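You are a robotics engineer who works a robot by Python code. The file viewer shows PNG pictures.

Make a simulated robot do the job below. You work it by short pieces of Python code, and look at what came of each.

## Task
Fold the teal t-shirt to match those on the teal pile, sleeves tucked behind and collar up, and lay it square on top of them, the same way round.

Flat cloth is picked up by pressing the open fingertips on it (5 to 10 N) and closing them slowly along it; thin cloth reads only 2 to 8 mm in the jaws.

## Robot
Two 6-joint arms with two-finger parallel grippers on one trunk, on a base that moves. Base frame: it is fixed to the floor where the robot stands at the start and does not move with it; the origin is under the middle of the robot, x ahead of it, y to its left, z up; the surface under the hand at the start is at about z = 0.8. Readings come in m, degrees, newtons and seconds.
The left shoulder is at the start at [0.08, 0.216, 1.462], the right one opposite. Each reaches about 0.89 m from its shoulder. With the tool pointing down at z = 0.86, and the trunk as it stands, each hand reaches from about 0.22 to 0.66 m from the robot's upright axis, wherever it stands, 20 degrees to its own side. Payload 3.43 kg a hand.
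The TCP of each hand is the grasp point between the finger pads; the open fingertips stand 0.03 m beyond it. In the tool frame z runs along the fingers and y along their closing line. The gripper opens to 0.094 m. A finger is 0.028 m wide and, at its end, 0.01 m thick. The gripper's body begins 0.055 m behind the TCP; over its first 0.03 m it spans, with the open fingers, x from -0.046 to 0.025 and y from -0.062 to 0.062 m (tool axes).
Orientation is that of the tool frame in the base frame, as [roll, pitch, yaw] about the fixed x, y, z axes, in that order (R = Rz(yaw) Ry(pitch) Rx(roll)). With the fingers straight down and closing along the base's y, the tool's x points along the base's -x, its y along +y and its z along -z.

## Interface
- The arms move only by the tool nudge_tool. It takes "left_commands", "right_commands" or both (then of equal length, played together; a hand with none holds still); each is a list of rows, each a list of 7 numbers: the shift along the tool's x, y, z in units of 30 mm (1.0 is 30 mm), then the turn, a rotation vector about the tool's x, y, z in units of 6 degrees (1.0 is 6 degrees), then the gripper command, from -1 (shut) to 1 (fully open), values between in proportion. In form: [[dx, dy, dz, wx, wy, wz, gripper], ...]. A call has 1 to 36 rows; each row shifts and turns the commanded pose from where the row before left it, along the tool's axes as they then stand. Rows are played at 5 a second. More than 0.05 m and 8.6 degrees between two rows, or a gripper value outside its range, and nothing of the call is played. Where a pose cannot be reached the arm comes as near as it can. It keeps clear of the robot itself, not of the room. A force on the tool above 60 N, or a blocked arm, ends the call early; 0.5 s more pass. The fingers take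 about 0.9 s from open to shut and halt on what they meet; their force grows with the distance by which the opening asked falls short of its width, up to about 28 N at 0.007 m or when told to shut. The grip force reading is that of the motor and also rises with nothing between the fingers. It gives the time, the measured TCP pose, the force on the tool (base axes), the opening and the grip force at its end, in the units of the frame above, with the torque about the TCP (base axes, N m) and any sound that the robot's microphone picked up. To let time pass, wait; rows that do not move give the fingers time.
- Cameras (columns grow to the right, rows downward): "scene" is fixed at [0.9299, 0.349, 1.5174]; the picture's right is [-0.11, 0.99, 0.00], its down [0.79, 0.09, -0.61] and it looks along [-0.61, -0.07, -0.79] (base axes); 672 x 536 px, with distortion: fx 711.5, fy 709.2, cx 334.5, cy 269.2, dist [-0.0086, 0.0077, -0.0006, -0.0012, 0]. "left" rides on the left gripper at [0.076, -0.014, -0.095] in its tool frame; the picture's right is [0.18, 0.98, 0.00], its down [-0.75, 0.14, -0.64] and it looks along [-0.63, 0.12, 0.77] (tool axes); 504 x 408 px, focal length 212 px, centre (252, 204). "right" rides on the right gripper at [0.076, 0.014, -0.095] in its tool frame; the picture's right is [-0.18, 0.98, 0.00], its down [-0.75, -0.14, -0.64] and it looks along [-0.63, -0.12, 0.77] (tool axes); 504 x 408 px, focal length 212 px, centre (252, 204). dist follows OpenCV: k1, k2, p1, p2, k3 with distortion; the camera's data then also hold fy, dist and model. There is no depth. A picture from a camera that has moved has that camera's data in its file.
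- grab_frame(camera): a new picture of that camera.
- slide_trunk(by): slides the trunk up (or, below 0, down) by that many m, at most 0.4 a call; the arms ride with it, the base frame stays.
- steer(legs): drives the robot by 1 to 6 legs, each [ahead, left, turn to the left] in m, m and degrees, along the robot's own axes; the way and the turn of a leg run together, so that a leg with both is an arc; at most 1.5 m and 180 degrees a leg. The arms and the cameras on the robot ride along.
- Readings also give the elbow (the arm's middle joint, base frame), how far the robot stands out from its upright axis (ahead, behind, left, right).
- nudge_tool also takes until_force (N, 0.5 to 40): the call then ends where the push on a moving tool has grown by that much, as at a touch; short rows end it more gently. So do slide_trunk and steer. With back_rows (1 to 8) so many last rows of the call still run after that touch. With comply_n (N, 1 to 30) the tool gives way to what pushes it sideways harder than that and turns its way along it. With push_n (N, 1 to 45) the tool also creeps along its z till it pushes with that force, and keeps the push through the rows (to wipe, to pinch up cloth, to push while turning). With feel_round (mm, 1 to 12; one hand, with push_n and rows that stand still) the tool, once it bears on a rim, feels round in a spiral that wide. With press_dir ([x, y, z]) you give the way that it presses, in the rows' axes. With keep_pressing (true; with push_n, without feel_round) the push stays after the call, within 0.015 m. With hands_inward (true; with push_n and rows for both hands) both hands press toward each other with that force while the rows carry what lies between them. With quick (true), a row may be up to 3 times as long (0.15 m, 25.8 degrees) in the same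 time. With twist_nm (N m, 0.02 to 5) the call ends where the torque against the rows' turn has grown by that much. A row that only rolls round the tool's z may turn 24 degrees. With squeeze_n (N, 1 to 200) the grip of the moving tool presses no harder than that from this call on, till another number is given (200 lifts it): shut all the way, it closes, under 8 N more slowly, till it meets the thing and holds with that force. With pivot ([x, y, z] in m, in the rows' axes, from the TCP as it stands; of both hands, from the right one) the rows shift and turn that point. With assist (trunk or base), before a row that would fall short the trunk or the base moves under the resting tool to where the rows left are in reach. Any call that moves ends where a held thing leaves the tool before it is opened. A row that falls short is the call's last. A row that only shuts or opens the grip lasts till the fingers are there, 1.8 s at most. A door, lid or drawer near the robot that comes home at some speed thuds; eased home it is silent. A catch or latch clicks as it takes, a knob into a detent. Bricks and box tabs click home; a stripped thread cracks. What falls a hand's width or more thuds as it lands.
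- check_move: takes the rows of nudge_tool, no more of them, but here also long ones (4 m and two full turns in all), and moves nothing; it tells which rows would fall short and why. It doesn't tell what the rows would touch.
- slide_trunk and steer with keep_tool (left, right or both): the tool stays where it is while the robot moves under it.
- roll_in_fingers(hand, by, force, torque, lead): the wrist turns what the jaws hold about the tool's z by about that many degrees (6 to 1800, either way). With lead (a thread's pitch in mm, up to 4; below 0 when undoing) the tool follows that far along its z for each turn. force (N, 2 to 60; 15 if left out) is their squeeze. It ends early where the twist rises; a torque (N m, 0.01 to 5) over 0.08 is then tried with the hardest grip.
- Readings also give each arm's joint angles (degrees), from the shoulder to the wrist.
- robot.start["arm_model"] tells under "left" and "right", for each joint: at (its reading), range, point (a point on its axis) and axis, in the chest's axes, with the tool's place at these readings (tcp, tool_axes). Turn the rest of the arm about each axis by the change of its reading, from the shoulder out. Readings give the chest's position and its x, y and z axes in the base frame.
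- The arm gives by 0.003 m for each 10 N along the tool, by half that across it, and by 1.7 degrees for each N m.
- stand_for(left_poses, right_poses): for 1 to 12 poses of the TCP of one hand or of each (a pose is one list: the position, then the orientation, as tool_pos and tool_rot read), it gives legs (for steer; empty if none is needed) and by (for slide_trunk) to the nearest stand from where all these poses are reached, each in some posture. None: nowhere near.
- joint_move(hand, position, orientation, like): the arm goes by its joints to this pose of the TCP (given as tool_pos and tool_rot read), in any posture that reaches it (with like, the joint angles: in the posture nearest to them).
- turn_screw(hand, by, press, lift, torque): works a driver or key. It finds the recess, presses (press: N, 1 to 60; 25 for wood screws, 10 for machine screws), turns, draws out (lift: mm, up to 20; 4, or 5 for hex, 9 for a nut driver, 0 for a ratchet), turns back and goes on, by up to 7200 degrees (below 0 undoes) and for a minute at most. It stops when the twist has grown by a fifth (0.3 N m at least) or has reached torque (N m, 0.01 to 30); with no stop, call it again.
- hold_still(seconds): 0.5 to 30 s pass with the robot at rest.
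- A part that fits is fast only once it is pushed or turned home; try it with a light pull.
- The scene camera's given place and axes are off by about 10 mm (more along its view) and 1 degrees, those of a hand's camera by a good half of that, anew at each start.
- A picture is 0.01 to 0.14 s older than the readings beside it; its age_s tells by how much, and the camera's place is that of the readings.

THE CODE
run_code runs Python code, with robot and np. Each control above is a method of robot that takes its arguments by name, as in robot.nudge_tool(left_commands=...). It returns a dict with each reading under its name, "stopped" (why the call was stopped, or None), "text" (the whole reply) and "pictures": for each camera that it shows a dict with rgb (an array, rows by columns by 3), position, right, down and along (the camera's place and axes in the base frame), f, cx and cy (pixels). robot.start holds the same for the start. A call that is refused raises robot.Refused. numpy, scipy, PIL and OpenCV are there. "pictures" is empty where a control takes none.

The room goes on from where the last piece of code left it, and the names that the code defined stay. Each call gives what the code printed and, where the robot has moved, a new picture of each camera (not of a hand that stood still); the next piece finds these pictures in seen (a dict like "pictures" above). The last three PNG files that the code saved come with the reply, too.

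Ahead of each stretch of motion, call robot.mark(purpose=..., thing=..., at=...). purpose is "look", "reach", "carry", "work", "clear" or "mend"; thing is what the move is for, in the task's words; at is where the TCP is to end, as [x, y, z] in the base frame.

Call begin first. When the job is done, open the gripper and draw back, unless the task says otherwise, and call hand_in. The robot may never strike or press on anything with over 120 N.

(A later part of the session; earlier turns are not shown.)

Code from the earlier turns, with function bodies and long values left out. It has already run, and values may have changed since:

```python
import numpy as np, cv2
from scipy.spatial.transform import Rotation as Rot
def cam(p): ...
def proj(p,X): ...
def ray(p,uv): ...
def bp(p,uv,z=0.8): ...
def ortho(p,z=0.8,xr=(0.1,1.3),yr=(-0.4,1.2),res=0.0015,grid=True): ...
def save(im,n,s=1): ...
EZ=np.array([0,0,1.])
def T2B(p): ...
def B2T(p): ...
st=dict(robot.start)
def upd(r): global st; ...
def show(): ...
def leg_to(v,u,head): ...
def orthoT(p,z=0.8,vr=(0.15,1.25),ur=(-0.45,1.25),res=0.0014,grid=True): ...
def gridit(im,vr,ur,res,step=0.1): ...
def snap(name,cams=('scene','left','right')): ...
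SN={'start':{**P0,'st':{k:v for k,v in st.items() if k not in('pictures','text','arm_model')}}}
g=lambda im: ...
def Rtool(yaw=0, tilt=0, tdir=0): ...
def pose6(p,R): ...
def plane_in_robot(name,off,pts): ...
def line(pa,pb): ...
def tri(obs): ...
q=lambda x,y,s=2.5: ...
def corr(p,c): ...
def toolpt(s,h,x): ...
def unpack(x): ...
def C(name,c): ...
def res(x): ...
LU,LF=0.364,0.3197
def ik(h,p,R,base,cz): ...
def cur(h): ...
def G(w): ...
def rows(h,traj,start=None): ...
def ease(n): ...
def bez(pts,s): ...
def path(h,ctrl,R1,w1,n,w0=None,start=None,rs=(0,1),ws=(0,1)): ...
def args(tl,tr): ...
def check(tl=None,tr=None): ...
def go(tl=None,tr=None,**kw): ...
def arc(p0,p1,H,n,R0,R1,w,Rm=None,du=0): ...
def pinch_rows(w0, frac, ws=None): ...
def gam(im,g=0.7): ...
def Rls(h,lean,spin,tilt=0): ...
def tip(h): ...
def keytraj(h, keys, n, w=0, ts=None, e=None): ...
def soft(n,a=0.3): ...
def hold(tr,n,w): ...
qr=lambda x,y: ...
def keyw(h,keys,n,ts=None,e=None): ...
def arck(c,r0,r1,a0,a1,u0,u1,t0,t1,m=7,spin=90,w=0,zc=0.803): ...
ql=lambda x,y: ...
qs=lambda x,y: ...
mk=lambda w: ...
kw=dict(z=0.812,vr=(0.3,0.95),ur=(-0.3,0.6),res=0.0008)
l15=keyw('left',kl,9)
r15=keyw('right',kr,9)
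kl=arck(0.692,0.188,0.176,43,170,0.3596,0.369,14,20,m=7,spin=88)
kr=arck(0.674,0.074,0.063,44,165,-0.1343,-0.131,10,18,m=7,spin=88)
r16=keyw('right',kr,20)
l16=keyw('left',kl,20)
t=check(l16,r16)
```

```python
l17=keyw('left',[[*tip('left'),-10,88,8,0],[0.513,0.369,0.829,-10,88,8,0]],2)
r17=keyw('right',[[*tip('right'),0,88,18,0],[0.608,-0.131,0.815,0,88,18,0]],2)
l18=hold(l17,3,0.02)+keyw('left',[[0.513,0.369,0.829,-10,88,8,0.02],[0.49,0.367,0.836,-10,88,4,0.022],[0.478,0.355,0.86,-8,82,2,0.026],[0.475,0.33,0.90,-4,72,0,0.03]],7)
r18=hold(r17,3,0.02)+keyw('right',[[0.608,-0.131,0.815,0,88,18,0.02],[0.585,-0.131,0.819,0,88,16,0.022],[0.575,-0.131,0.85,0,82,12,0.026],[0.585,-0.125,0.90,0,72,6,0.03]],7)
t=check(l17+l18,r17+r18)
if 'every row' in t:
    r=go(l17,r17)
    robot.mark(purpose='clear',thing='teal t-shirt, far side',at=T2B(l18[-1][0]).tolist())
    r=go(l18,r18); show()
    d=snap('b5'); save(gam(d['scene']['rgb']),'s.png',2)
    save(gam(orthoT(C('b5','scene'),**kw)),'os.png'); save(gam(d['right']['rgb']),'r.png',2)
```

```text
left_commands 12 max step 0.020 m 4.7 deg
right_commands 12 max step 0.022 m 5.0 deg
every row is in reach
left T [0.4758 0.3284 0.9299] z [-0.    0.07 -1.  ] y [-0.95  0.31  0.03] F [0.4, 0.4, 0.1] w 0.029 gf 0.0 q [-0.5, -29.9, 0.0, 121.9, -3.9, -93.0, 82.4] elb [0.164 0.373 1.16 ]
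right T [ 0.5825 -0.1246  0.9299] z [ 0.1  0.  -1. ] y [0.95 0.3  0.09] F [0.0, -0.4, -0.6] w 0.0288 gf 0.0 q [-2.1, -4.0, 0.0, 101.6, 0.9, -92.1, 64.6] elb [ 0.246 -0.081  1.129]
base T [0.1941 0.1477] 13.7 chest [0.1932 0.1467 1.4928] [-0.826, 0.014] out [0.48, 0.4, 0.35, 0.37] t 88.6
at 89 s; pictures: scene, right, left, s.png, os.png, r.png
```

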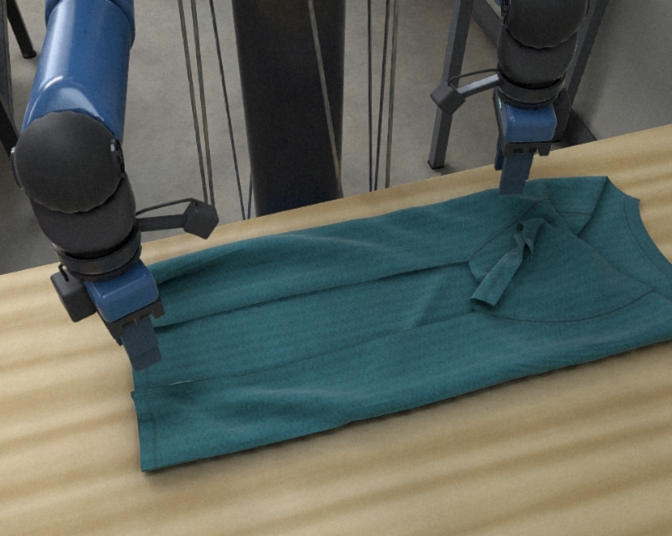

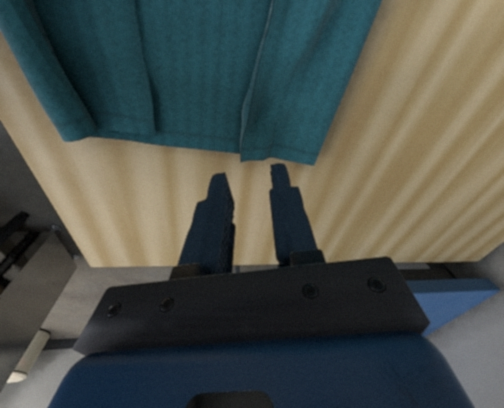

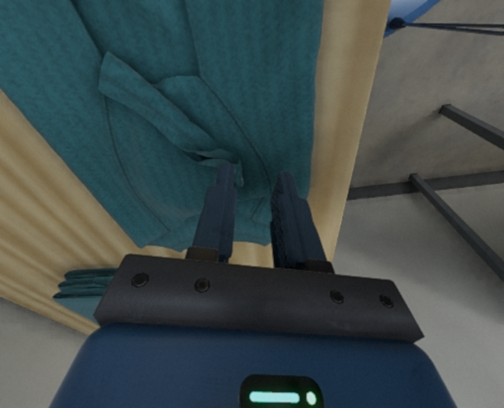

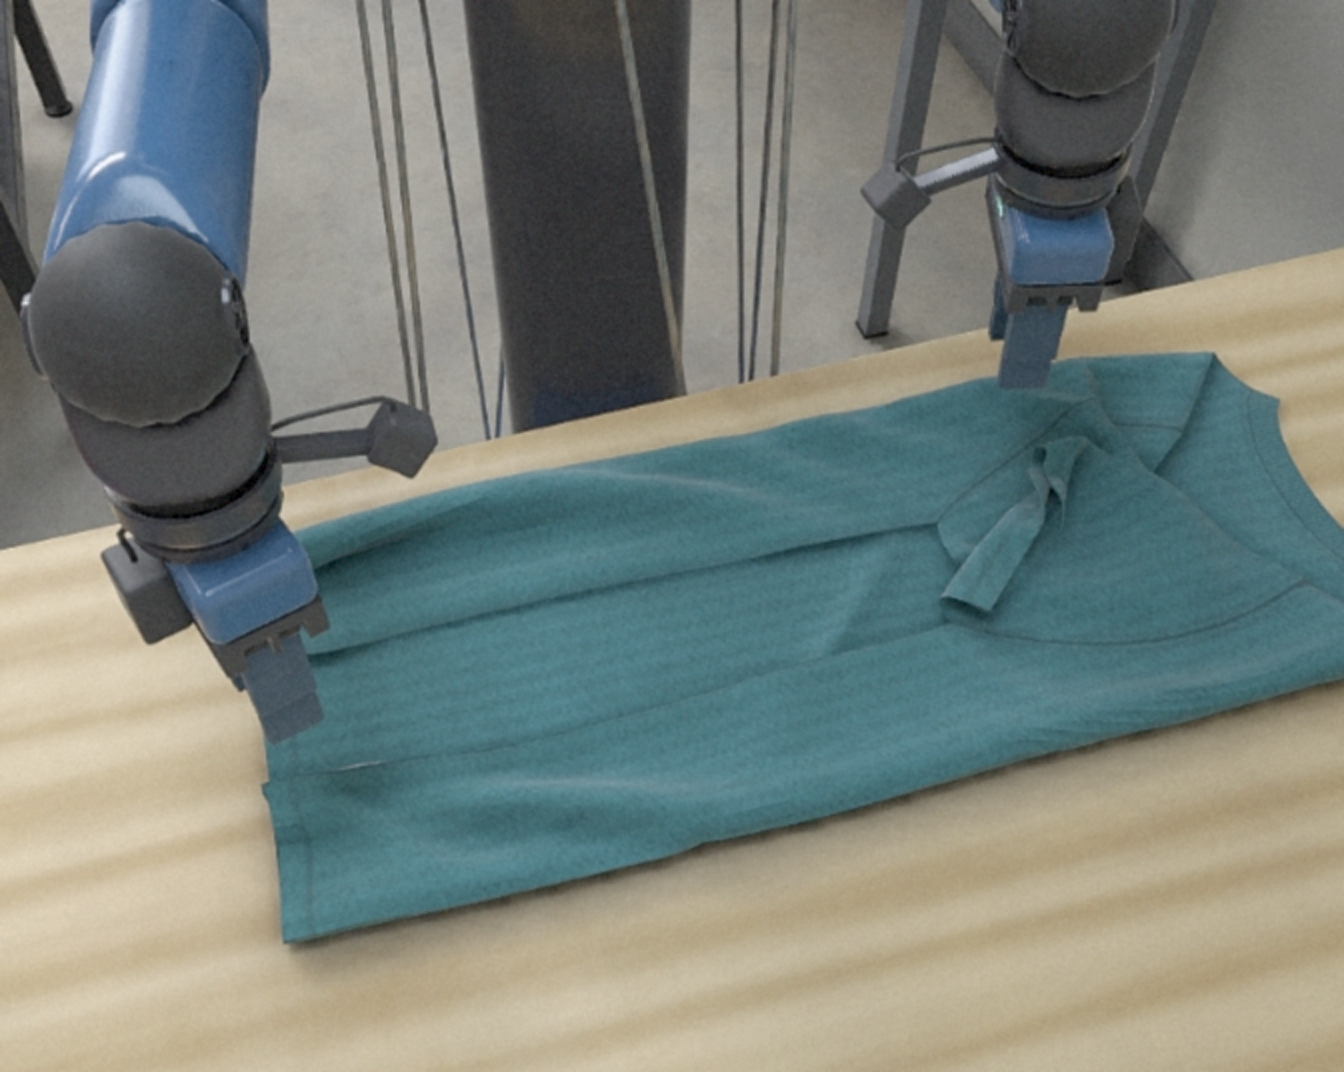

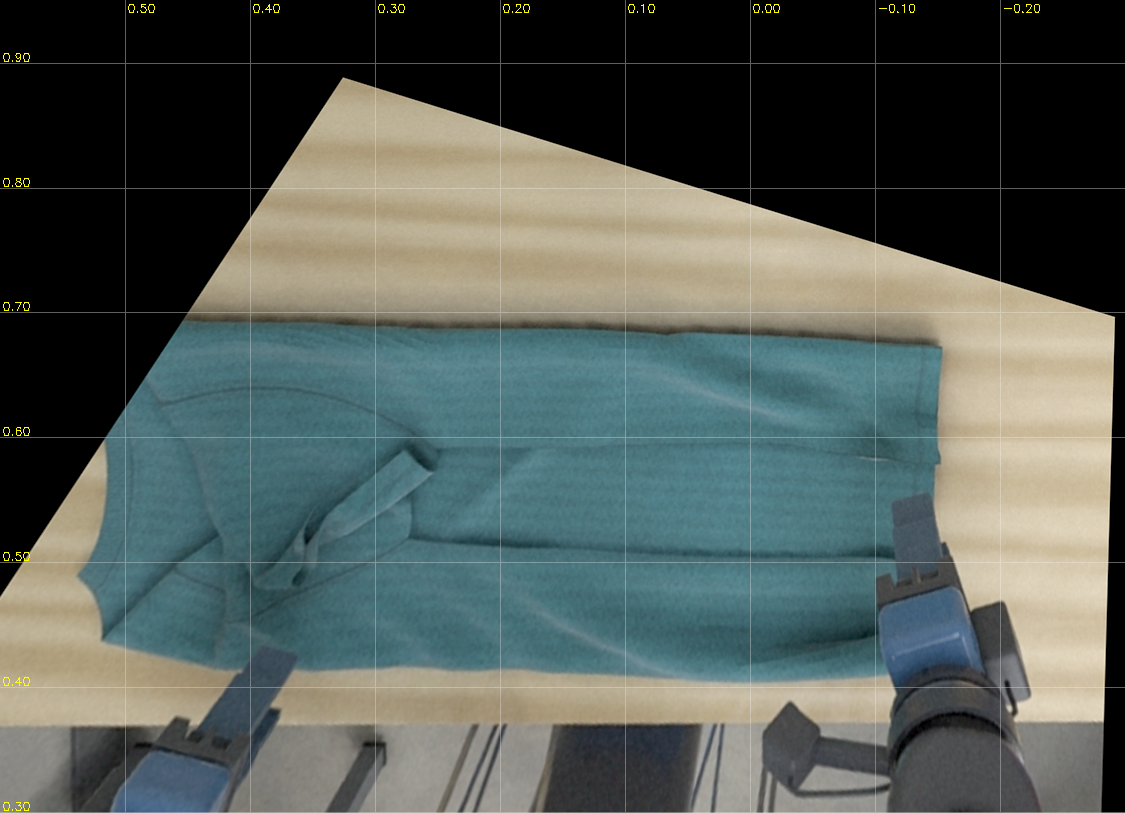

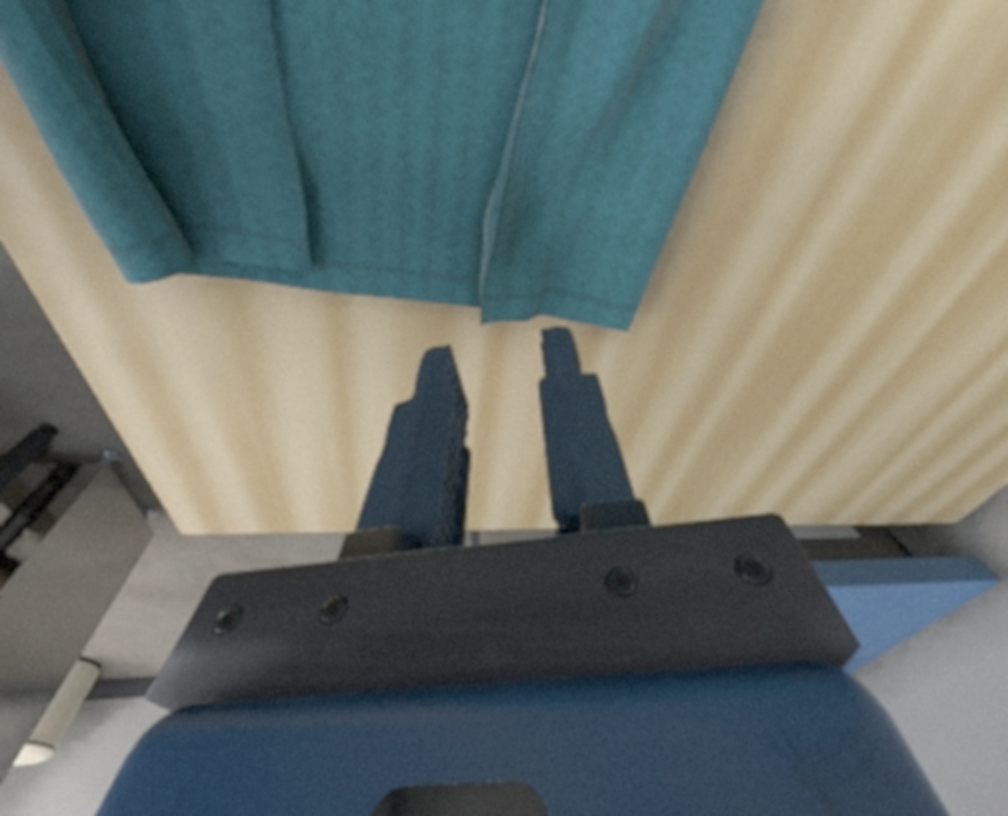

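```python
def arm(h,p,R,base,cz):
    hd=np.radians(base[2]); Rb=Rot.from_euler('z',hd).as_matrix()
    sh=np.array([base[0],base[1],cz])+Rb@[0.08,0.216 if h=='left' else -0.216,0]
    p=np.array(p,float); w=p-0.205*R[:,2]; d=w-sh; r=np.hypot(d[0],d[1]); D=np.linalg.norm(d)
    if D>LU+LF-0.002: return None
    yaw=np.degrees(np.arctan2(d[1],d[0])-hd); yaw=(yaw+180)%360-180
    flex=np.pi-np.arccos((LU**2+LF**2-D*D)/(2*LU*LF)); a=np.arctan2(r,-d[2])-np.arccos((LU**2+D*D-LF**2)/(2*LU*D))
    e=np.array([d[0]/r,d[1]/r,0]); el=sh+LU*(np.sin(a)*e-np.cos(a)*EZ)
    q2=np.degrees(a)-5.85;q4=np.degrees(flex)+12.5
    f=np.sin(np.radians(q2+q4))*e-np.cos(np.radians(q2+q4))*EZ
    q6=np.degrees(np.arccos(np.clip(f@R[:,2],-1,1)))
    sg=1 if h=='left' else -1
    caps=[(sh,el,0.048),(el,w-0.22*f,0.045),(w-0.22*f,w,0.04),(w,p-0.11*R[:,2],0.04),
          (p+R@[0,-0.04,-0.08],p+R@[0,0.04,-0.08],0.03),(p+R@[-0.03,0,-0.08],p+R@[-0.03,0,-0.08],0.025),
          (p+R@[0.085,-0.014*sg,-0.108],p+R@[0.03,0,-0.13],0.024),(p+R@[0,0,0.02],p+R@[0,0,-0.05],0.022)]
    return dict(q1=sg*yaw,q2=q2,q4=q4,q6=q6,D=D,el=el,caps=caps)
def segd(a,b,c,d):
    s=np.linspace(0,1,14)[:,None]; P=a+(b-a)*s; v=d-c; L=v@v
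    t=np.clip(((P-c)@v)/L,0,1)[:,None] if L>1e-9 else 0*s
    return np.linalg.norm(P-(c+t*v),axis=1).min()
def both(pl,Rl,pr,Rr_,base,cz):
    A=arm('left',pl,Rl,base,cz);B=arm('right',pr,Rr_,base,cz)
    if A is None or B is None: return None
    cl=min(segd(a,b,c,d)-r1-r2 for a,b,r1 in A['caps'] for c,d,r2 in B['caps'])
    return cl,A,B
def fmt(o):
    if o is None: return 'out of reach'
    return 'clr %.3f | '%o[0]+' | '.join('q1 %.0f q2 %.0f q4 %.0f q6 %.0f D %.3f elz %.2f'%(a['q1'],a['q2'],a['q4'],a['q6'],a['D'],a['el'][2]) for a in o[1:])
def Rv(roll=0,yaw=0,tilt=0):
    # closing along u; roll>0: tips toward +u; yaw about the vertical
    return Rot.from_euler('z',yaw,degrees=True).as_matrix()@Rls('right',roll,0,tilt)
def P(tp,R): return np.array(tp,float)-0.03*R[:,2]
Rg=Rv(7,2)
for base in [(0.15,-0.05,0),(0.15,-0.10,0),(0.15,-0.05,20),(0.12,-0.10,20),(0.12,-0.15,20),(0.12,-0.15,0),(0.1,-0.2,20),(0.12,-0.1,35)]:
    print(base,fmt(both(P((0.455,-0.135,0.803),Rg),Rg,P((0.635,-0.143,0.803),Rg),Rg,base,1.493)))
print('end')
Re=Rv(-15,2)
for base in [(0.19,0.25,0),(0.19,0.3,0),(0.19,0.35,0),(0.17,0.25,20),(0.17,0.3,20),(0.17,0.2,30),(0.15,0.35,20)]:
    print(base,fmt(both(P((0.47,0.49,0.835),Re),Re,P((0.65,0.485,0.835),Re),Re,base,1.493)))
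print('pick')
for base in [(0.19,0.25,0),(0.17,0.25,20),(0.17,0.2,20),(0.17,0.15,20),(0.17,0.2,30),(0.15,0.15,0)]:
    print(base,fmt(both(P((0.445,0.21,0.815),Rv()),Rv(),P((0.66,0.20,0.815),Rv()),Rv(),base,1.493)))
```

```text
(0.15, -0.05, 0) clr -0.016 | q1 -56 q2 10 q4 67 q6 83 D 0.607 elz 1.14 | q1 -13 q2 13 q4 63 q6 75 D 0.618 elz 1.15
(0.15, -0.1, 0) clr 0.001 | q1 -51 q2 3 q4 76 q6 85 D 0.581 elz 1.13 | q1 -20 q2 16 q4 59 q6 73 D 0.628 elz 1.15
(0.15, -0.05, 20) clr -0.031 | q1 -68 q2 22 q4 50 q6 77 D 0.648 elz 1.17 | q1 11 q2 -0 q4 80 q6 79 D 0.570 elz 1.13
(0.12, -0.1, 20) clr -0.013 | q1 -61 q2 19 q4 55 q6 78 D 0.638 elz 1.16 | q1 4 q2 7 q4 72 q6 77 D 0.595 elz 1.14
(0.12, -0.15, 20) clr 0.005 | q1 -56 q2 12 q4 64 q6 81 D 0.617 elz 1.15 | q1 -3 q2 9 q4 68 q6 75 D 0.606 elz 1.14
(0.12, -0.15, 0) clr 0.019 | q1 -42 q2 0 q4 79 q6 84 D 0.572 elz 1.13 | q1 -24 q2 26 q4 42 q6 66 D 0.661 elz 1.19
(0.1, -0.2, 20) clr 0.020 | q1 -49 q2 11 q4 66 q6 81 D 0.610 elz 1.14 | q1 -8 q2 17 q4 57 q6 71 D 0.632 elz 1.16
(0.12, -0.1, 35) clr -0.029 | q1 -71 q2 29 q4 37 q6 71 D 0.668 elz 1.20 | q1 25 q2 -2 q4 81 q6 79 D 0.565 elz 1.13
end
(0.19, 0.25, 0) out of reach
(0.19, 0.3, 0) out of reach
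(0.19, 0.35, 0) out of reach
(0.17, 0.25, 20) out of reach
(0.17, 0.3, 20) out of reach
(0.17, 0.2, 30) out of reach
(0.15, 0.35, 20) clr 0.020 | q1 -25 q2 -5 q4 90 q6 83 D 0.536 elz 1.13 | q1 -27 q2 32 q4 38 q6 81 D 0.667 elz 1.21
pick
(0.19, 0.25, 0) clr 0.020 | q1 -56 q2 -6 q4 88 q6 82 D 0.541 elz 1.13 | q1 -23 q2 13 q4 65 q6 79 D 0.613 elz 1.15
(0.17, 0.25, 20) clr 0.007 | q1 -65 q2 6 q4 74 q6 81 D 0.587 elz 1.14 | q1 -0 q2 3 q4 79 q6 82 D 0.573 elz 1.13
(0.17, 0.2, 20) clr 0.031 | q1 -59 q2 1 q4 81 q6 82 D 0.565 elz 1.13 | q1 -7 q2 6 q4 75 q6 81 D 0.586 elz 1.14
(0.17, 0.15, 20) clr 0.051 | q1 -52 q2 -4 q4 86 q6 82 D 0.548 elz 1.13 | q1 -13 q2 11 q4 69 q6 80 D 0.603 elz 1.14
(0.17, 0.2, 30) clr 0.024 | q1 -65 q2 6 q4 75 q6 81 D 0.585 elz 1.14 | q1 5 q2 -0 q4 82 q6 82 D 0.562 elz 1.13
(0.15, 0.15, 0) clr 0.055 | q1 -36 q2 -13 q4 95 q6 82 D 0.517 elz 1.13 | q1 -32 q2 33 q4 34 q6 67 D 0.672 elz 1.21
at 89 s; pictures: none, as the robot has not moved
```

```python
def trial(b1,du,cz=1.493,ua=-0.03):
    b2=(b1[0],b1[1]+du,b1[2])
    for name,base,u,z,roll,tilt in (('grip',b1,-0.137,0.803,7,0),('up',b1,ua,1.0,12,7),('down',b2,0.485,0.835,-15,0)):
        R=Rv(roll,2,tilt)
        print('  ',name,fmt(both(P((0.635+0.035*(u+0.137),u-0.006,z),R),R,P((0.455+0.035*(u+0.137),u,z),R),R,base,cz)))
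for b1,du in (((0.19,0.05,-10),0.42),((0.19,0.08,-10),0.42),((0.19,0.10,-10),0.42),((0.17,0.1,-20),0.42),((0.19,0.147,-10),0.42),((0.19,0.05,0),0.45)):
    for cz in (1.493,1.45):
        print(b1,du,cz); trial(b1,du,cz)
```

```text
(0.19, 0.05, -10) 0.42 1.493
   grip out of reach
   up clr 0.020 | q1 -38 q2 17 q4 92 q6 113 D 0.525 elz 1.16 | q1 -36 q2 -19 q4 132 q6 102 D 0.346 elz 1.14
   down clr -0.020 | q1 -10 q2 4 q4 80 q6 78 D 0.569 elz 1.13 | q1 -61 q2 6 q4 77 q6 94 D 0.580 elz 1.14
(0.19, 0.05, -10) 0.42 1.45
   grip clr 0.027 | q1 -42 q2 38 q4 30 q6 74 D 0.676 elz 1.19 | q1 -13 q2 -20 q4 106 q6 86 D 0.471 elz 1.10
   up clr 0.008 | q1 -38 q2 19 q4 98 q6 120 D 0.505 elz 1.12 | q1 -36 q2 -16 q4 138 q6 110 D 0.315 elz 1.09
   down clr -0.023 | q1 -10 q2 3 q4 89 q6 86 D 0.537 elz 1.09 | q1 -61 q2 5 q4 86 q6 102 D 0.549 elz 1.09
(0.19, 0.08, -10) 0.42 1.493
   grip out of reach
   up clr 0.022 | q1 -40 q2 21 q4 87 q6 112 D 0.545 elz 1.17 | q1 -28 q2 -21 q4 133 q6 102 D 0.339 elz 1.14
   down clr -0.008 | q1 -15 q2 6 q4 78 q6 77 D 0.577 elz 1.14 | q1 -58 q2 3 q4 81 q6 95 D 0.565 elz 1.13
(0.19, 0.08, -10) 0.42 1.45
   grip out of reach
   up clr 0.018 | q1 -40 q2 22 q4 92 q6 119 D 0.525 elz 1.13 | q1 -28 q2 -18 q4 140 q6 111 D 0.307 elz 1.09
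   down clr -0.011 | q1 -15 q2 4 q4 87 q6 85 D 0.545 elz 1.09 | q1 -58 q2 2 q4 90 q6 103 D 0.533 elz 1.09
(0.19, 0.1, -10) 0.42 1.493
   grip out of reach
   up clr 0.022 | q1 -41 q2 23 q4 83 q6 111 D 0.558 elz 1.17 | q1 -23 q2 -22 q4 134 q6 103 D 0.336 elz 1.14
   down clr -0.000 | q1 -17 q2 7 q4 76 q6 76 D 0.582 elz 1.14 | q1 -56 q2 0 q4 84 q6 95 D 0.556 elz 1.13
(0.19, 0.1, -10) 0.42 1.45
   grip out of reach
   up clr 0.022 | q1 -41 q2 25 q4 89 q6 118 D 0.539 elz 1.14 | q1 -23 q2 -19 q4 140 q6 112 D 0.303 elz 1.10
   down clr -0.003 | q1 -17 q2 6 q4 85 q6 84 D 0.551 elz 1.09 | q1 -56 q2 -1 q4 93 q6 102 D 0.523 elz 1.09
(0.17, 0.1, -20) 0.42 1.493
   grip out of reach
   up clr 0.022 | q1 -31 q2 19 q4 90 q6 113 D 0.536 elz 1.16 | q1 -31 q2 -12 q4 126 q6 105 D 0.375 elz 1.13
   down clr -0.007 | q1 -5 q2 3 q4 80 q6 77 D 0.568 elz 1.13 | q1 -60 q2 8 q4 75 q6 92 D 0.586 elz 1.14
(0.17, 0.1, -20) 0.42 1.45
   grip out of reach
   up clr 0.020 | q1 -31 q2 21 q4 95 q6 120 D 0.516 elz 1.12 | q1 -31 q2 -9 q4 132 q6 114 D 0.346 elz 1.09
   down clr -0.009 | q1 -5 q2 2 q4 89 q6 85 D 0.536 elz 1.09 | q1 -60 q2 7 q4 84 q6 100 D 0.555 elz 1.09
(0.19, 0.147, -10) 0.42 1.493
   grip out of reach
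   up clr 0.022 | q1 -45 q2 30 q4 73 q6 108 D 0.592 elz 1.20 | q1 -10 q2 -23 q4 135 q6 105 D 0.333 elz 1.15
   down clr 0.016 | q1 -23 q2 11 q4 70 q6 73 D 0.599 elz 1.14 | q1 -50 q2 -5 q4 89 q6 94 D 0.536 elz 1.13
(0.19, 0.147, -10) 0.42 1.45
   grip out of reach
   up clr 0.022 | q1 -45 q2 31 q4 79 q6 115 D 0.574 elz 1.16 | q1 -10 q2 -20 q4 141 q6 114 D 0.299 elz 1.10
   down clr 0.013 | q1 -23 q2 10 q4 80 q6 81 D 0.568 elz 1.10 | q1 -50 q2 -6 q4 98 q6 101 D 0.502 elz 1.09
(0.19, 0.05, 0) 0.45 1.493
   grip out of reach
   up clr 0.022 | q1 -46 q2 23 q4 83 q6 110 D 0.558 elz 1.17 | q1 -28 q2 -26 q4 137 q6 99 D 0.322 elz 1.15
   down clr -0.006 | q1 -25 q2 13 q4 69 q6 75 D 0.604 elz 1.15 | q1 -52 q2 -3 q4 87 q6 96 D 0.544 elz 1.13
(0.19, 0.05, 0) 0.45 1.45
   grip out of reach
   up clr 0.007 | q1 -46 q2 25 q4 89 q6 117 D 0.539 elz 1.14 | q1 -28 q2 -23 q4 143 q6 108 D 0.288 elz 1.10
   down clr -0.010 | q1 -25 q2 11 q4 78 q6 83 D 0.574 elz 1.10 | q1 -52 q2 -4 q4 96 q6 104 D 0.511 elz 1.09
at 89 s; pictures: none, as the robot has not moved
```

```python
save(gam(orthoT(C('b5','right'),z=0.804,vr=(0.38,0.72),ur=(-0.22,0.0),res=0.0003)),'or.png')
b=(0.193,0.1467,-10.2)
Rg=Rv(0,2.5)
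for cz in (1.34,1.33,1.32):
    print(cz,fmt(both(P((0.643,-0.125,0.806),Rg),Rg,P((0.458,-0.112,0.806),Rg),Rg,b,cz)))
    for u,z,roll,tilt in ((-0.03,0.89,10,15),(-0.03,0.88,0,12),(-0.04,0.88,0,15)):
        R=Rv(roll,2.5,tilt); print('   ',u,z,roll,tilt,fmt(both(P((0.646,u-0.013,z),R),R,P((0.461,u,z),R),R,b,cz)))
hz=0.816+0.165
l19=path('left',[(0.56,0.25,0.99),(0.66,0.08,1.03),(0.643,-0.125,hz+0.03)],Rg,0.034,18,rs=(0,0.8))
r19=path('right',[(0.50,-0.13,0.97),(0.458,-0.115,1.0),(0.458,-0.112,hz+0.03)],Rg,0.034,18,rs=(0,0.7))
t=check(l19,r19)
```

```text
1.34 clr 0.034 | q1 -44 q2 40 q4 49 q6 89 D 0.649 elz 1.08 | q1 -2 q2 -20 q4 126 q6 106 D 0.375 elz 0.99
    -0.03 0.89 10 15 clr 0.029 | q1 -47 q2 28 q4 82 q6 111 D 0.561 elz 1.04 | q1 -12 q2 -27 q4 144 q6 102 D 0.283 elz 1.00
    -0.03 0.88 0 12 clr 0.026 | q1 -43 q2 23 q4 89 q6 106 D 0.536 elz 1.02 | q1 -25 q2 -24 q4 142 q6 106 D 0.295 elz 0.99
    -0.04 0.88 0 15 clr 0.026 | q1 -45 q2 23 q4 89 q6 104 D 0.539 elz 1.02 | q1 -23 q2 -27 q4 143 q6 101 D 0.289 elz 1.00
1.33 clr 0.034 | q1 -44 q2 39 q4 52 q6 91 D 0.645 elz 1.07 | q1 -2 q2 -20 q4 128 q6 108 D 0.367 elz 0.98
    -0.03 0.89 10 15 clr 0.029 | q1 -47 q2 28 q4 84 q6 112 D 0.557 elz 1.03 | q1 -12 q2 -26 q4 146 q6 105 D 0.275 elz 0.99
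    -0.03 0.88 0 12 clr 0.026 | q1 -43 q2 24 q4 90 q6 107 D 0.532 elz 1.01 | q1 -25 q2 -23 q4 143 q6 108 D 0.288 elz 0.98
    -0.04 0.88 0 15 clr 0.026 | q1 -45 q2 24 q4 90 q6 105 D 0.535 elz 1.01 | q1 -23 q2 -26 q4 145 q6 104 D 0.281 elz 0.99
1.32 clr 0.034 | q1 -44 q2 39 q4 54 q6 93 D 0.640 elz 1.06 | q1 -2 q2 -19 q4 129 q6 110 D 0.360 elz 0.97
    -0.03 0.89 10 15 clr 0.029 | q1 -47 q2 29 q4 85 q6 114 D 0.553 elz 1.02 | q1 -12 q2 -25 q4 147 q6 107 D 0.267 elz 0.98
    -0.03 0.88 0 12 clr 0.026 | q1 -43 q2 24 q4 92 q6 109 D 0.528 elz 1.01 | q1 -25 q2 -22 q4 145 q6 111 D 0.280 elz 0.97
    -0.04 0.88 0 15 clr 0.026 | q1 -45 q2 24 q4 91 q6 107 D 0.531 elz 1.01 | q1 -23 q2 -25 q4 146 q6 106 D 0.273 elz 0.98
left_commands 18 max step 0.038 m 6.3 deg
right_commands 18 max step 0.014 m 7.7 deg
every row is in reach
at 89 s; pictures: scene, or.png
```

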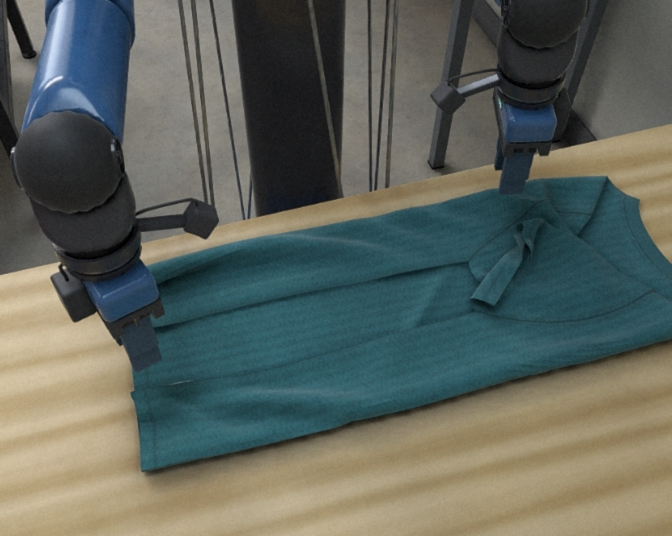

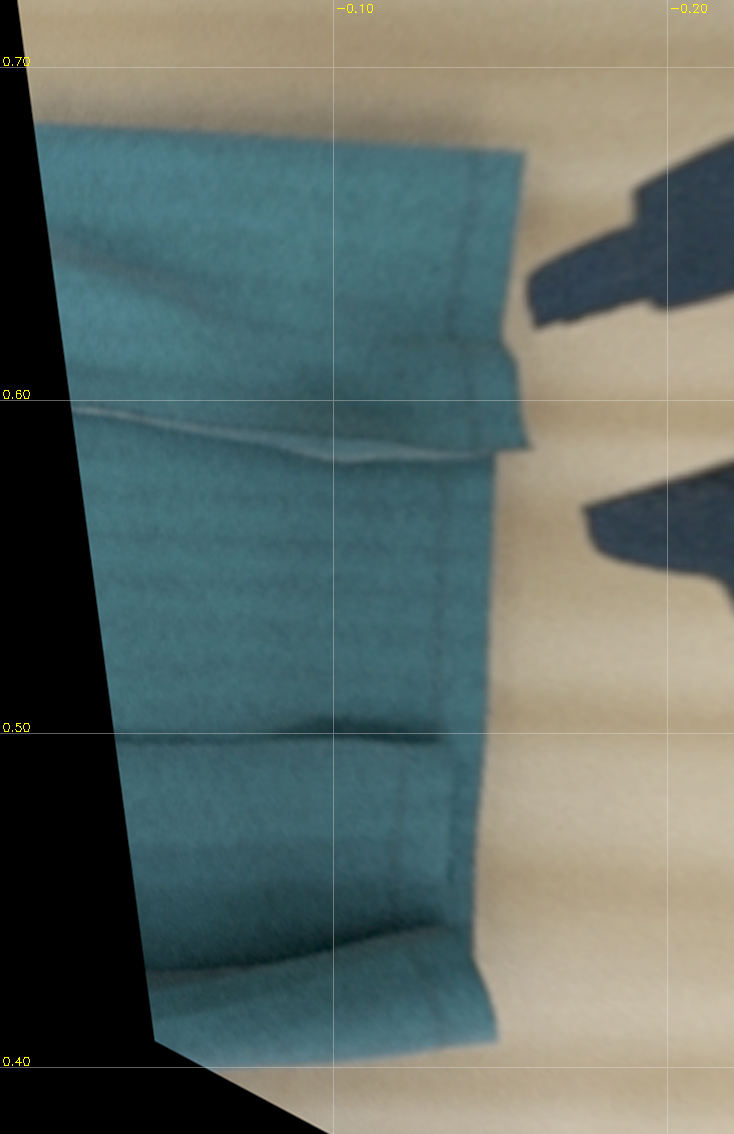

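```python
hz=0.822+0.153
l19=path('left',[(0.56,0.25,0.985),(0.66,0.08,1.02),(0.642,-0.122,hz+0.03)],Rg,0.034,18,rs=(0,0.8))
r19=path('right',[(0.50,-0.13,0.97),(0.463,-0.113,0.995),(0.463,-0.110,hz+0.03)],Rg,0.034,18,rs=(0,0.7))
t=check(l19,r19)
if 'every row' in t:
    robot.mark(purpose='reach',thing='teal t-shirt, both hem corners',at=T2B([0.642,-0.122,0.836]).tolist())
    r=go(l19,r19); show()
    if not r['stopped']: r=upd(robot.slide_trunk(by=-0.153)); show()
    d=snap('c1'); save(gam(d['scene']['rgb']),'s.png',2); save(gam(d['left']['rgb']),'l.png',2); save(gam(d['right']['rgb']),'r.png',2)
```

```text
left_commands 18 max step 0.038 m 6.3 deg
right_commands 18 max step 0.013 m 7.7 deg
every row is in reach
left T [ 0.641  -0.1214  1.0057] z [ 0.01 -0.   -1.  ] y [-0.04  1.   -0.  ] F [-1.1, 1.0, 0.1] w 0.032 gf 0.0 q [-44.7, 38.0, 0.0, 55.3, -0.1, -92.9, 57.2] elb [0.456 0.139 1.23 ]
right T [ 0.4633 -0.1105  1.0037] z [-0.  0. -1.] y [-0.05  1.    0.  ] F [-1.3, -0.1, -1.6] w 0.0348 gf 0.1 q [-2.1, -18.7, 0.0, 128.2, 0.2, -109.4, -10.5] elb [ 0.155 -0.068  1.138]
base T [0.194  0.1478] 13.7 chest [0.1936 0.1471 1.4928] [-0.826, 0.014] out [0.54, 0.4, 0.35, 0.37] t 92.9
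left T [ 0.6414 -0.1221  0.8536] z [ 0. -0. -1.] y [-0.04  1.   -0.  ] F [0.7, 0.6, -0.2] w 0.032 gf 0.0 q [-44.7, 38.2, 0.0, 54.6, -0.1, -92.5, 57.2] elb [0.456 0.139 1.08 ]
right T [ 0.463  -0.1102  0.8514] z [ 0.  0. -1.] y [-0.05  1.    0.  ] F [-0.7, -0.9, -1.5] w 0.0348 gf 0.0 q [-2.2, -18.8, 0.0, 128.0, 0.2, -109.1, -10.4] elb [ 0.154 -0.068  0.987]
base T [0.1941 0.1477] 13.7 chest [0.1934 0.1468 1.3421] [-0.673, 0.167] out [0.54, 0.4, 0.35, 0.37] t 95.4
at 95 s; pictures: scene, right, left, s.png, l.png, r.png
```

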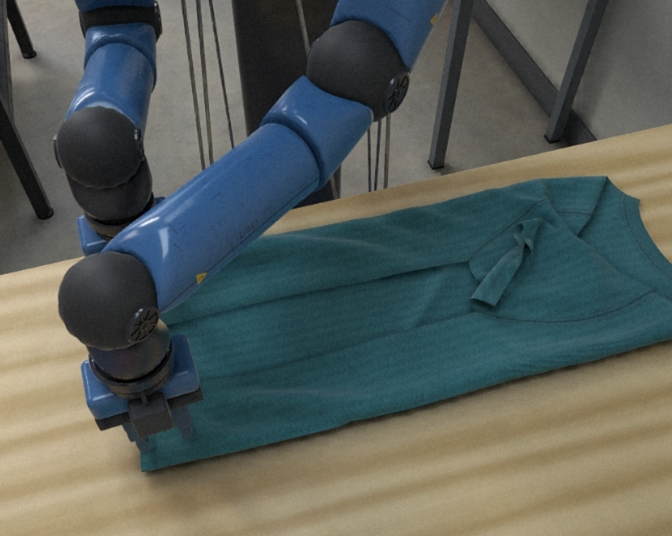

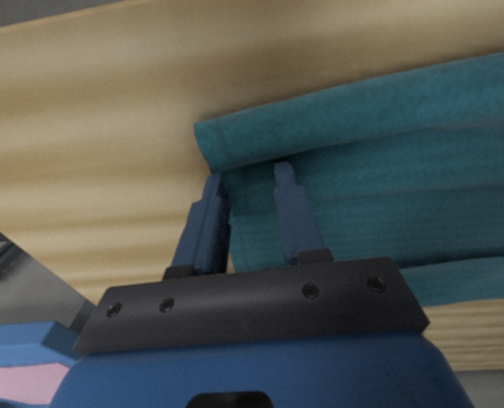

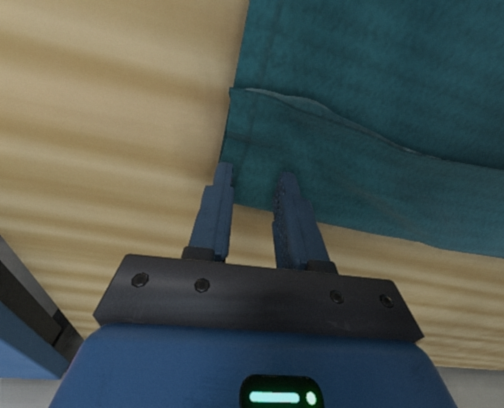

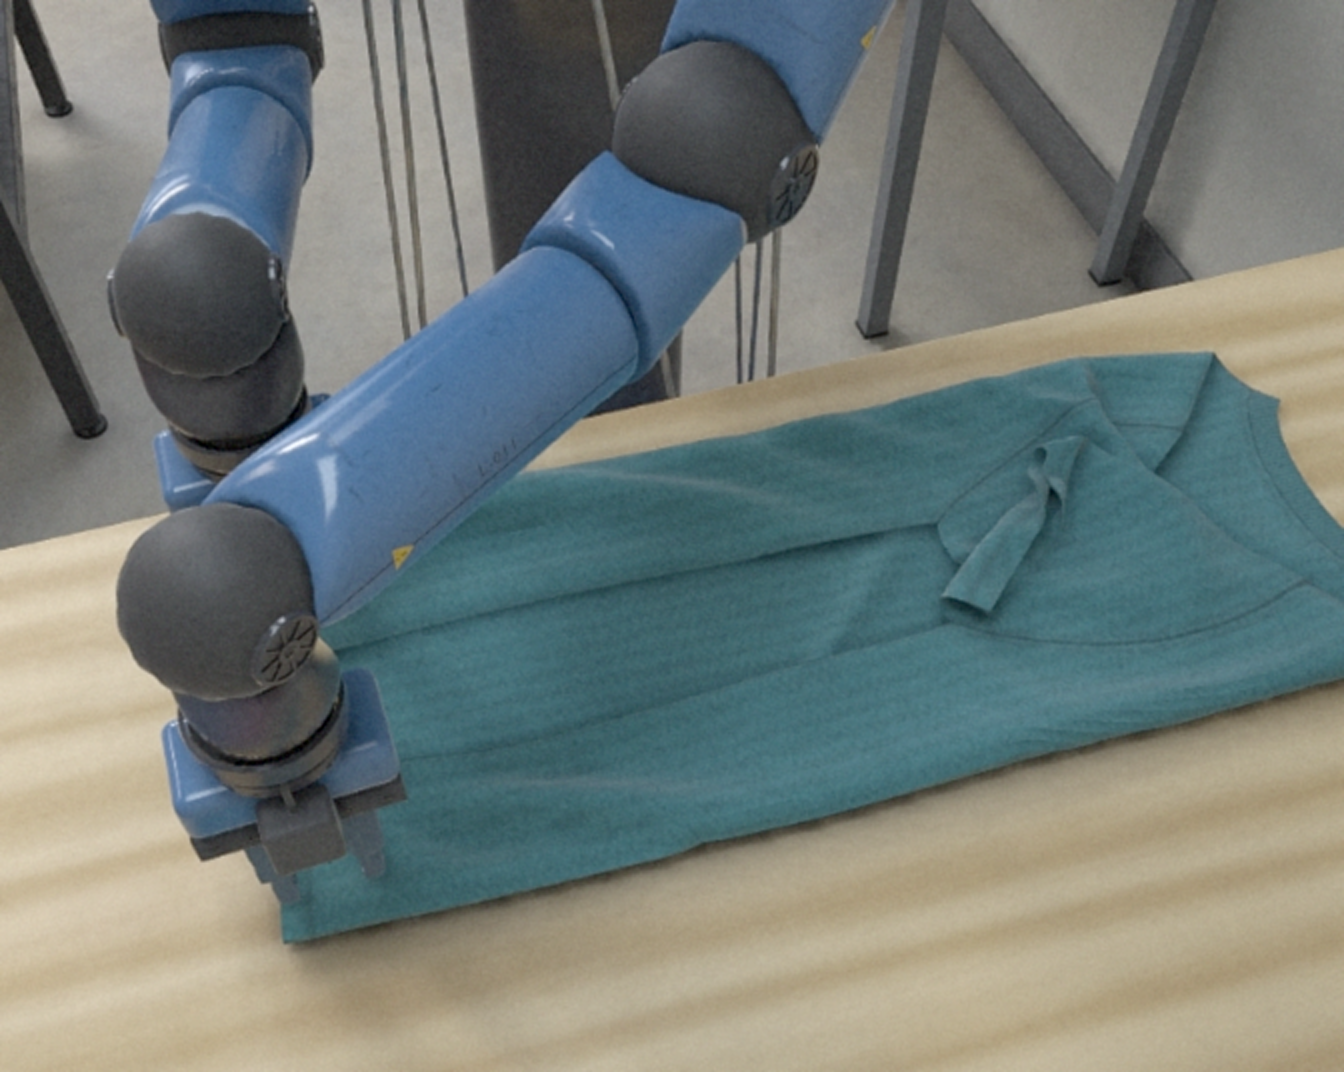

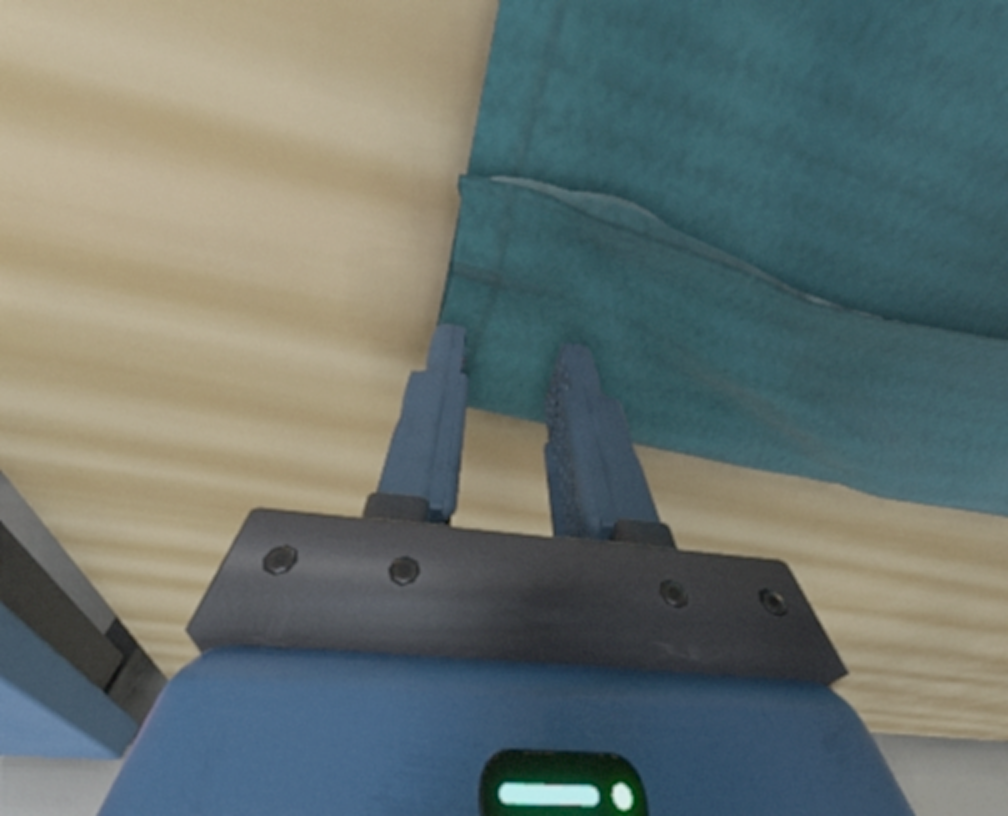

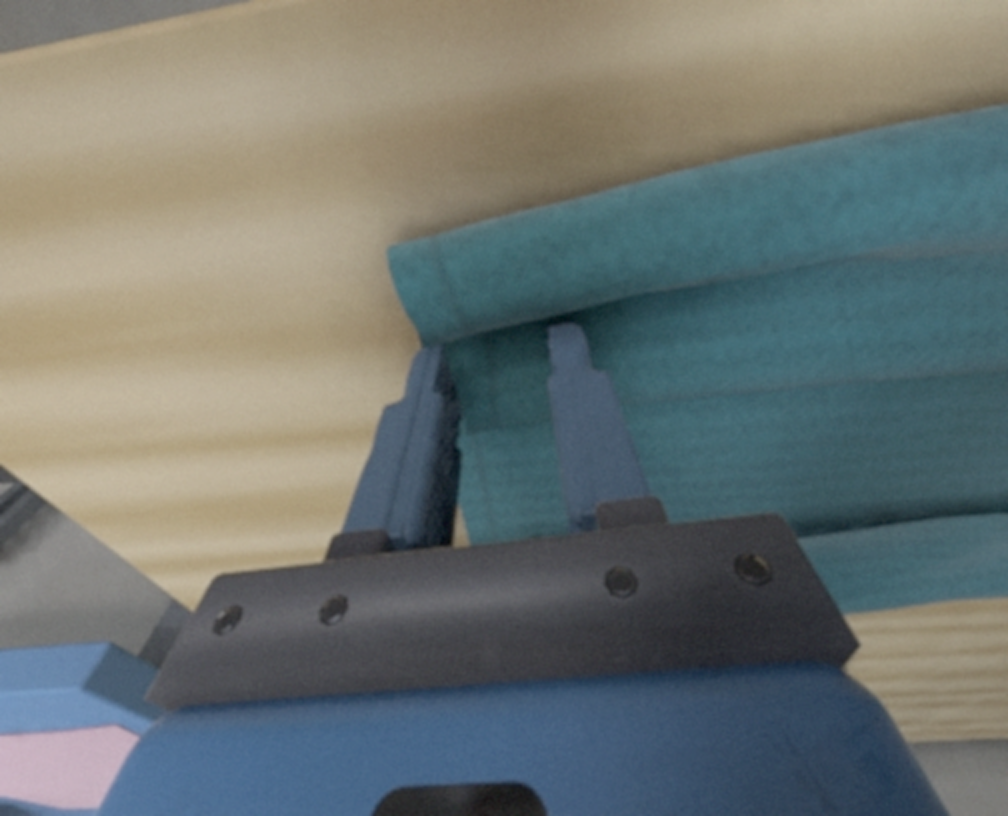

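```python
robot.mark(purpose='reach',thing='teal t-shirt, pinch both hem corners',at=T2B([0.642,-0.107,0.836]).tolist())
mk=lambda w,dz:[[0,0,dz/3/0.03,0,0,0,G(w)]]*3+[[0,0,0,0,0,0,G(w)]]*2
r=upd(robot.nudge_tool(left_commands=mk(0.036,0.0145),right_commands=mk(0.035,0.012),push_n=7)); show()
if min(st['left_contact_force'][2],st['right_contact_force'][2])>3.5:
    def pr(w0,frac,wend=0.009):
        out=[];prev=w0
        for w in [0.031,0.026,0.021,0.016,0.008,0,0]:
            we=max(w,wend); out.append([0,frac*(prev-we)/2/0.03,0,0,0,0,G(w)]); prev=we
        return out
    r=upd(robot.nudge_tool(left_commands=pr(0.036,1.0),right_commands=pr(0.035,1.0),push_n=7)); show()
d=snap('c2'); save(gam(d['left']['rgb']),'l.png',2); save(gam(d['right']['rgb']),'r.png',2)
```

```text
left T [ 0.6411 -0.1223  0.8346] z [ 0.01 -0.01 -1.  ] y [-0.04  1.   -0.01] F [-0.5, -0.2, 8.0] w 0.036 gf 0.1 q [-44.6, 38.7, 0.0, 50.0, -0.1, -88.3, 57.2] elb [0.457 0.136 1.083]
right T [ 0.4633 -0.1102  0.8346] z [ 0.01 -0.   -1.  ] y [-0.05  1.   -0.  ] F [0.3, -1.0, 10.8] w 0.0348 gf 0.4 q [-2.2, -19.4, 0.0, 125.2, 0.0, -105.5, -10.4] elb [ 0.15  -0.068  0.988]
base T [0.194  0.1478] 13.7 chest [0.1922 0.1477 1.3423] [-0.673, 0.167] out [0.54, 0.4, 0.35, 0.37] t 96.6
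left T [ 0.6404 -0.1103  0.8347] z [ 0.   -0.01 -1.  ] y [-0.04  1.   -0.01] F [2.0, -1.3, 7.1] w 0.0083 gf 6.2 q [-43.9, 36.3, 0.0, 54.6, 0.0, -90.5, 56.5] elb [0.454 0.148 1.072]
right T [ 0.4622 -0.0981  0.8348] z [ 0.01 -0.   -1.  ] y [-0.05  1.   -0.  ] F [-0.3, -1.0, 7.2] w 0.0022 gf 22.4 q [-5.5, -19.9, 0.0, 125.7, -0.2, -105.3, -7.2] elb [ 0.146 -0.072  0.989]
base T [0.194  0.1477] 13.7 chest [0.1925 0.1471 1.3421] [-0.673, 0.167] out [0.54, 0.4, 0.35, 0.37] t 103.0
at 103 s; pictures: scene, right, left, l.png, r.png
```

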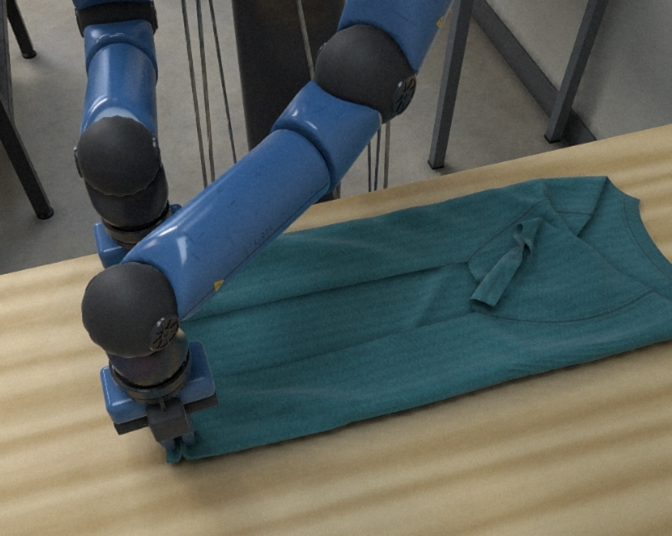

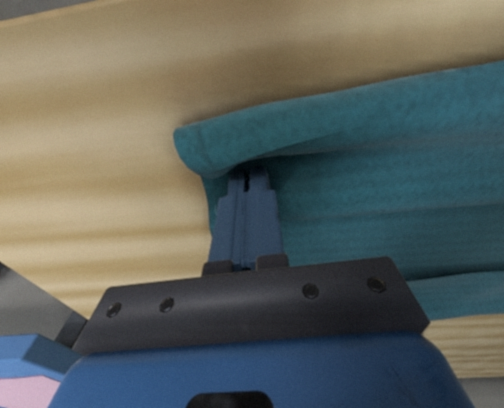

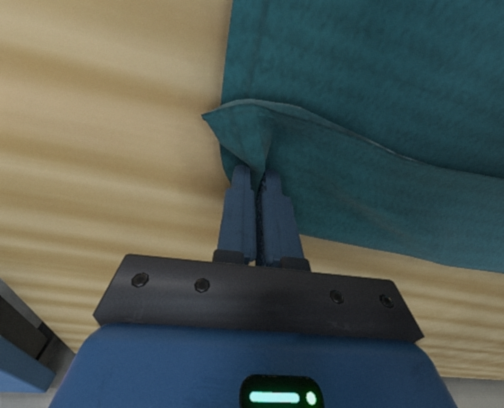

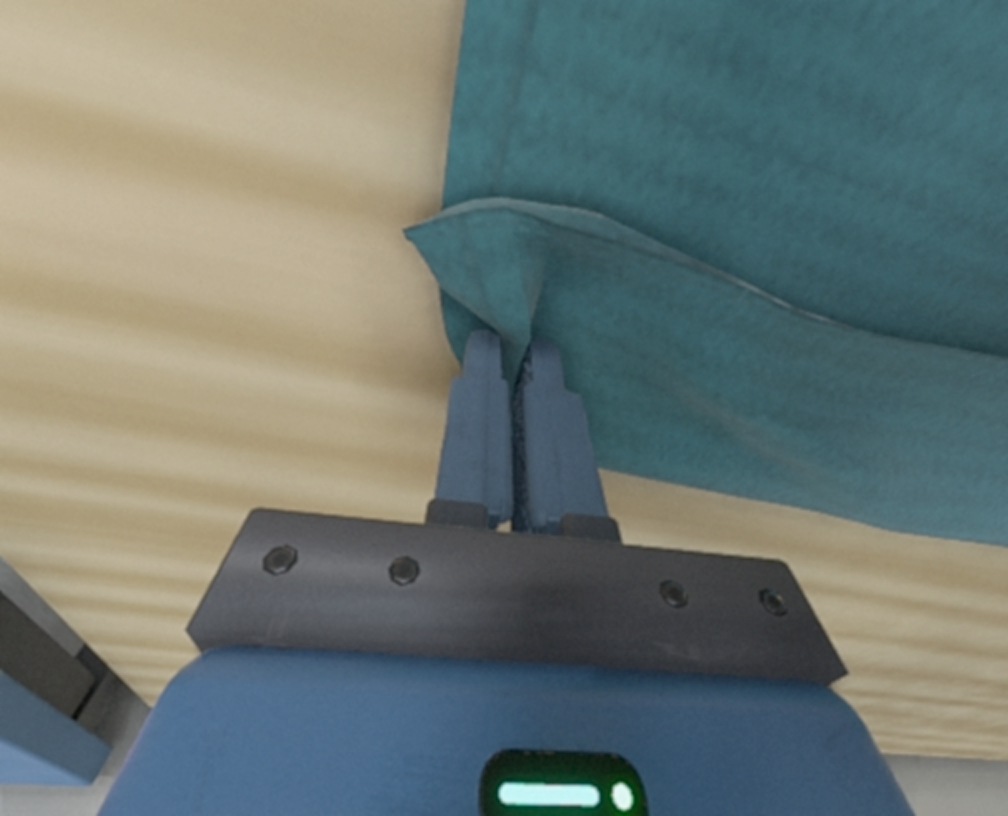

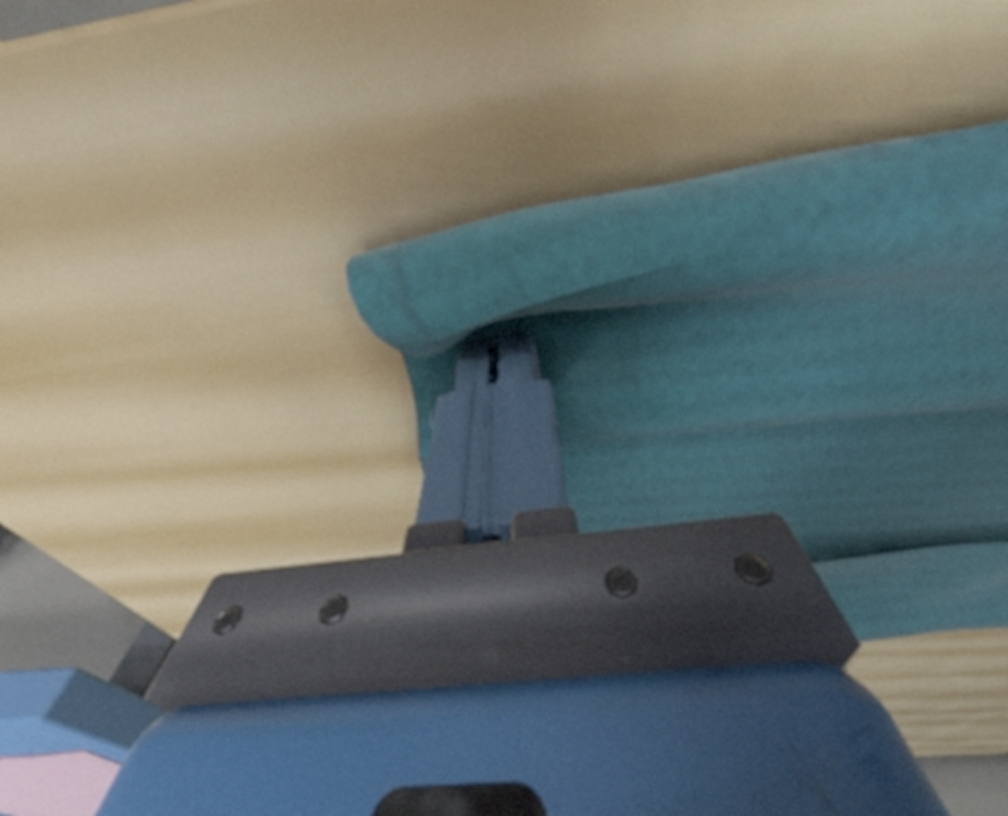

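```python
save(gam(d['right']['rgb'][110:260,160:330],0.55),'r.png',7)
save(gam(SN['c1']['right']['rgb'][110:260,160:330],0.55),'r0.png',7)
print(r['text'])
```

```text
time_s: 103.0
left_tool_pos: [0.6302, 0.1586, 0.8347]
left_tool_rot: [-179.7, 0.2, -153.6]
left_contact_force: [2.0, -1.3, 7.1]
left_mean force: [1.77, -1.34, 7.07]
left_wrist_torque: [-0.11, 0.17, 0.09]
left_width: 0.0083
left_finger_force: 6.2
left_joint angles: [-43.9, 36.3, 0.0, 54.6, 0.0, -90.5, 56.5]
left_elbow: [0.355, 0.319, 1.072]
right_tool_pos: [0.4623, 0.0976, 0.8348]
right_tool_rot: [-179.8, 0.5, -153.5]
right_contact_force: [-0.3, -1.0, 7.2]
right_mean force: [-0.39, -1.04, 7.19]
right_wrist_torque: [0.1, -0.22, -0.03]
right_width: 0.0022
right_finger_force: 22.4
right_joint angles: [-5.5, -19.9, 0.0, 125.7, -0.2, -105.3, -7.2]
right_elbow: [0.163, -0.007, 0.989]
left joints allow a turn about the tool's z of: [220.0, -110.0]
right joints allow a turn about the tool's z of: [180.0, -160.0]
trunk travel left (down, up): [-0.673, 0.167]
robot x, y, heading: [0.1175, 0.2136, 13.7]
stands out: [0.54, 0.4, 0.35, 0.37]
chest position: [0.1164, 0.2125, 1.3421]
chest axes: [[0.9708, 0.2397, 0.0008], [-0.2397, 0.9708, -0.0001], [-0.0008, -0.0001, 1.0]]
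at 103 s; pictures: r.png, r0.png
```

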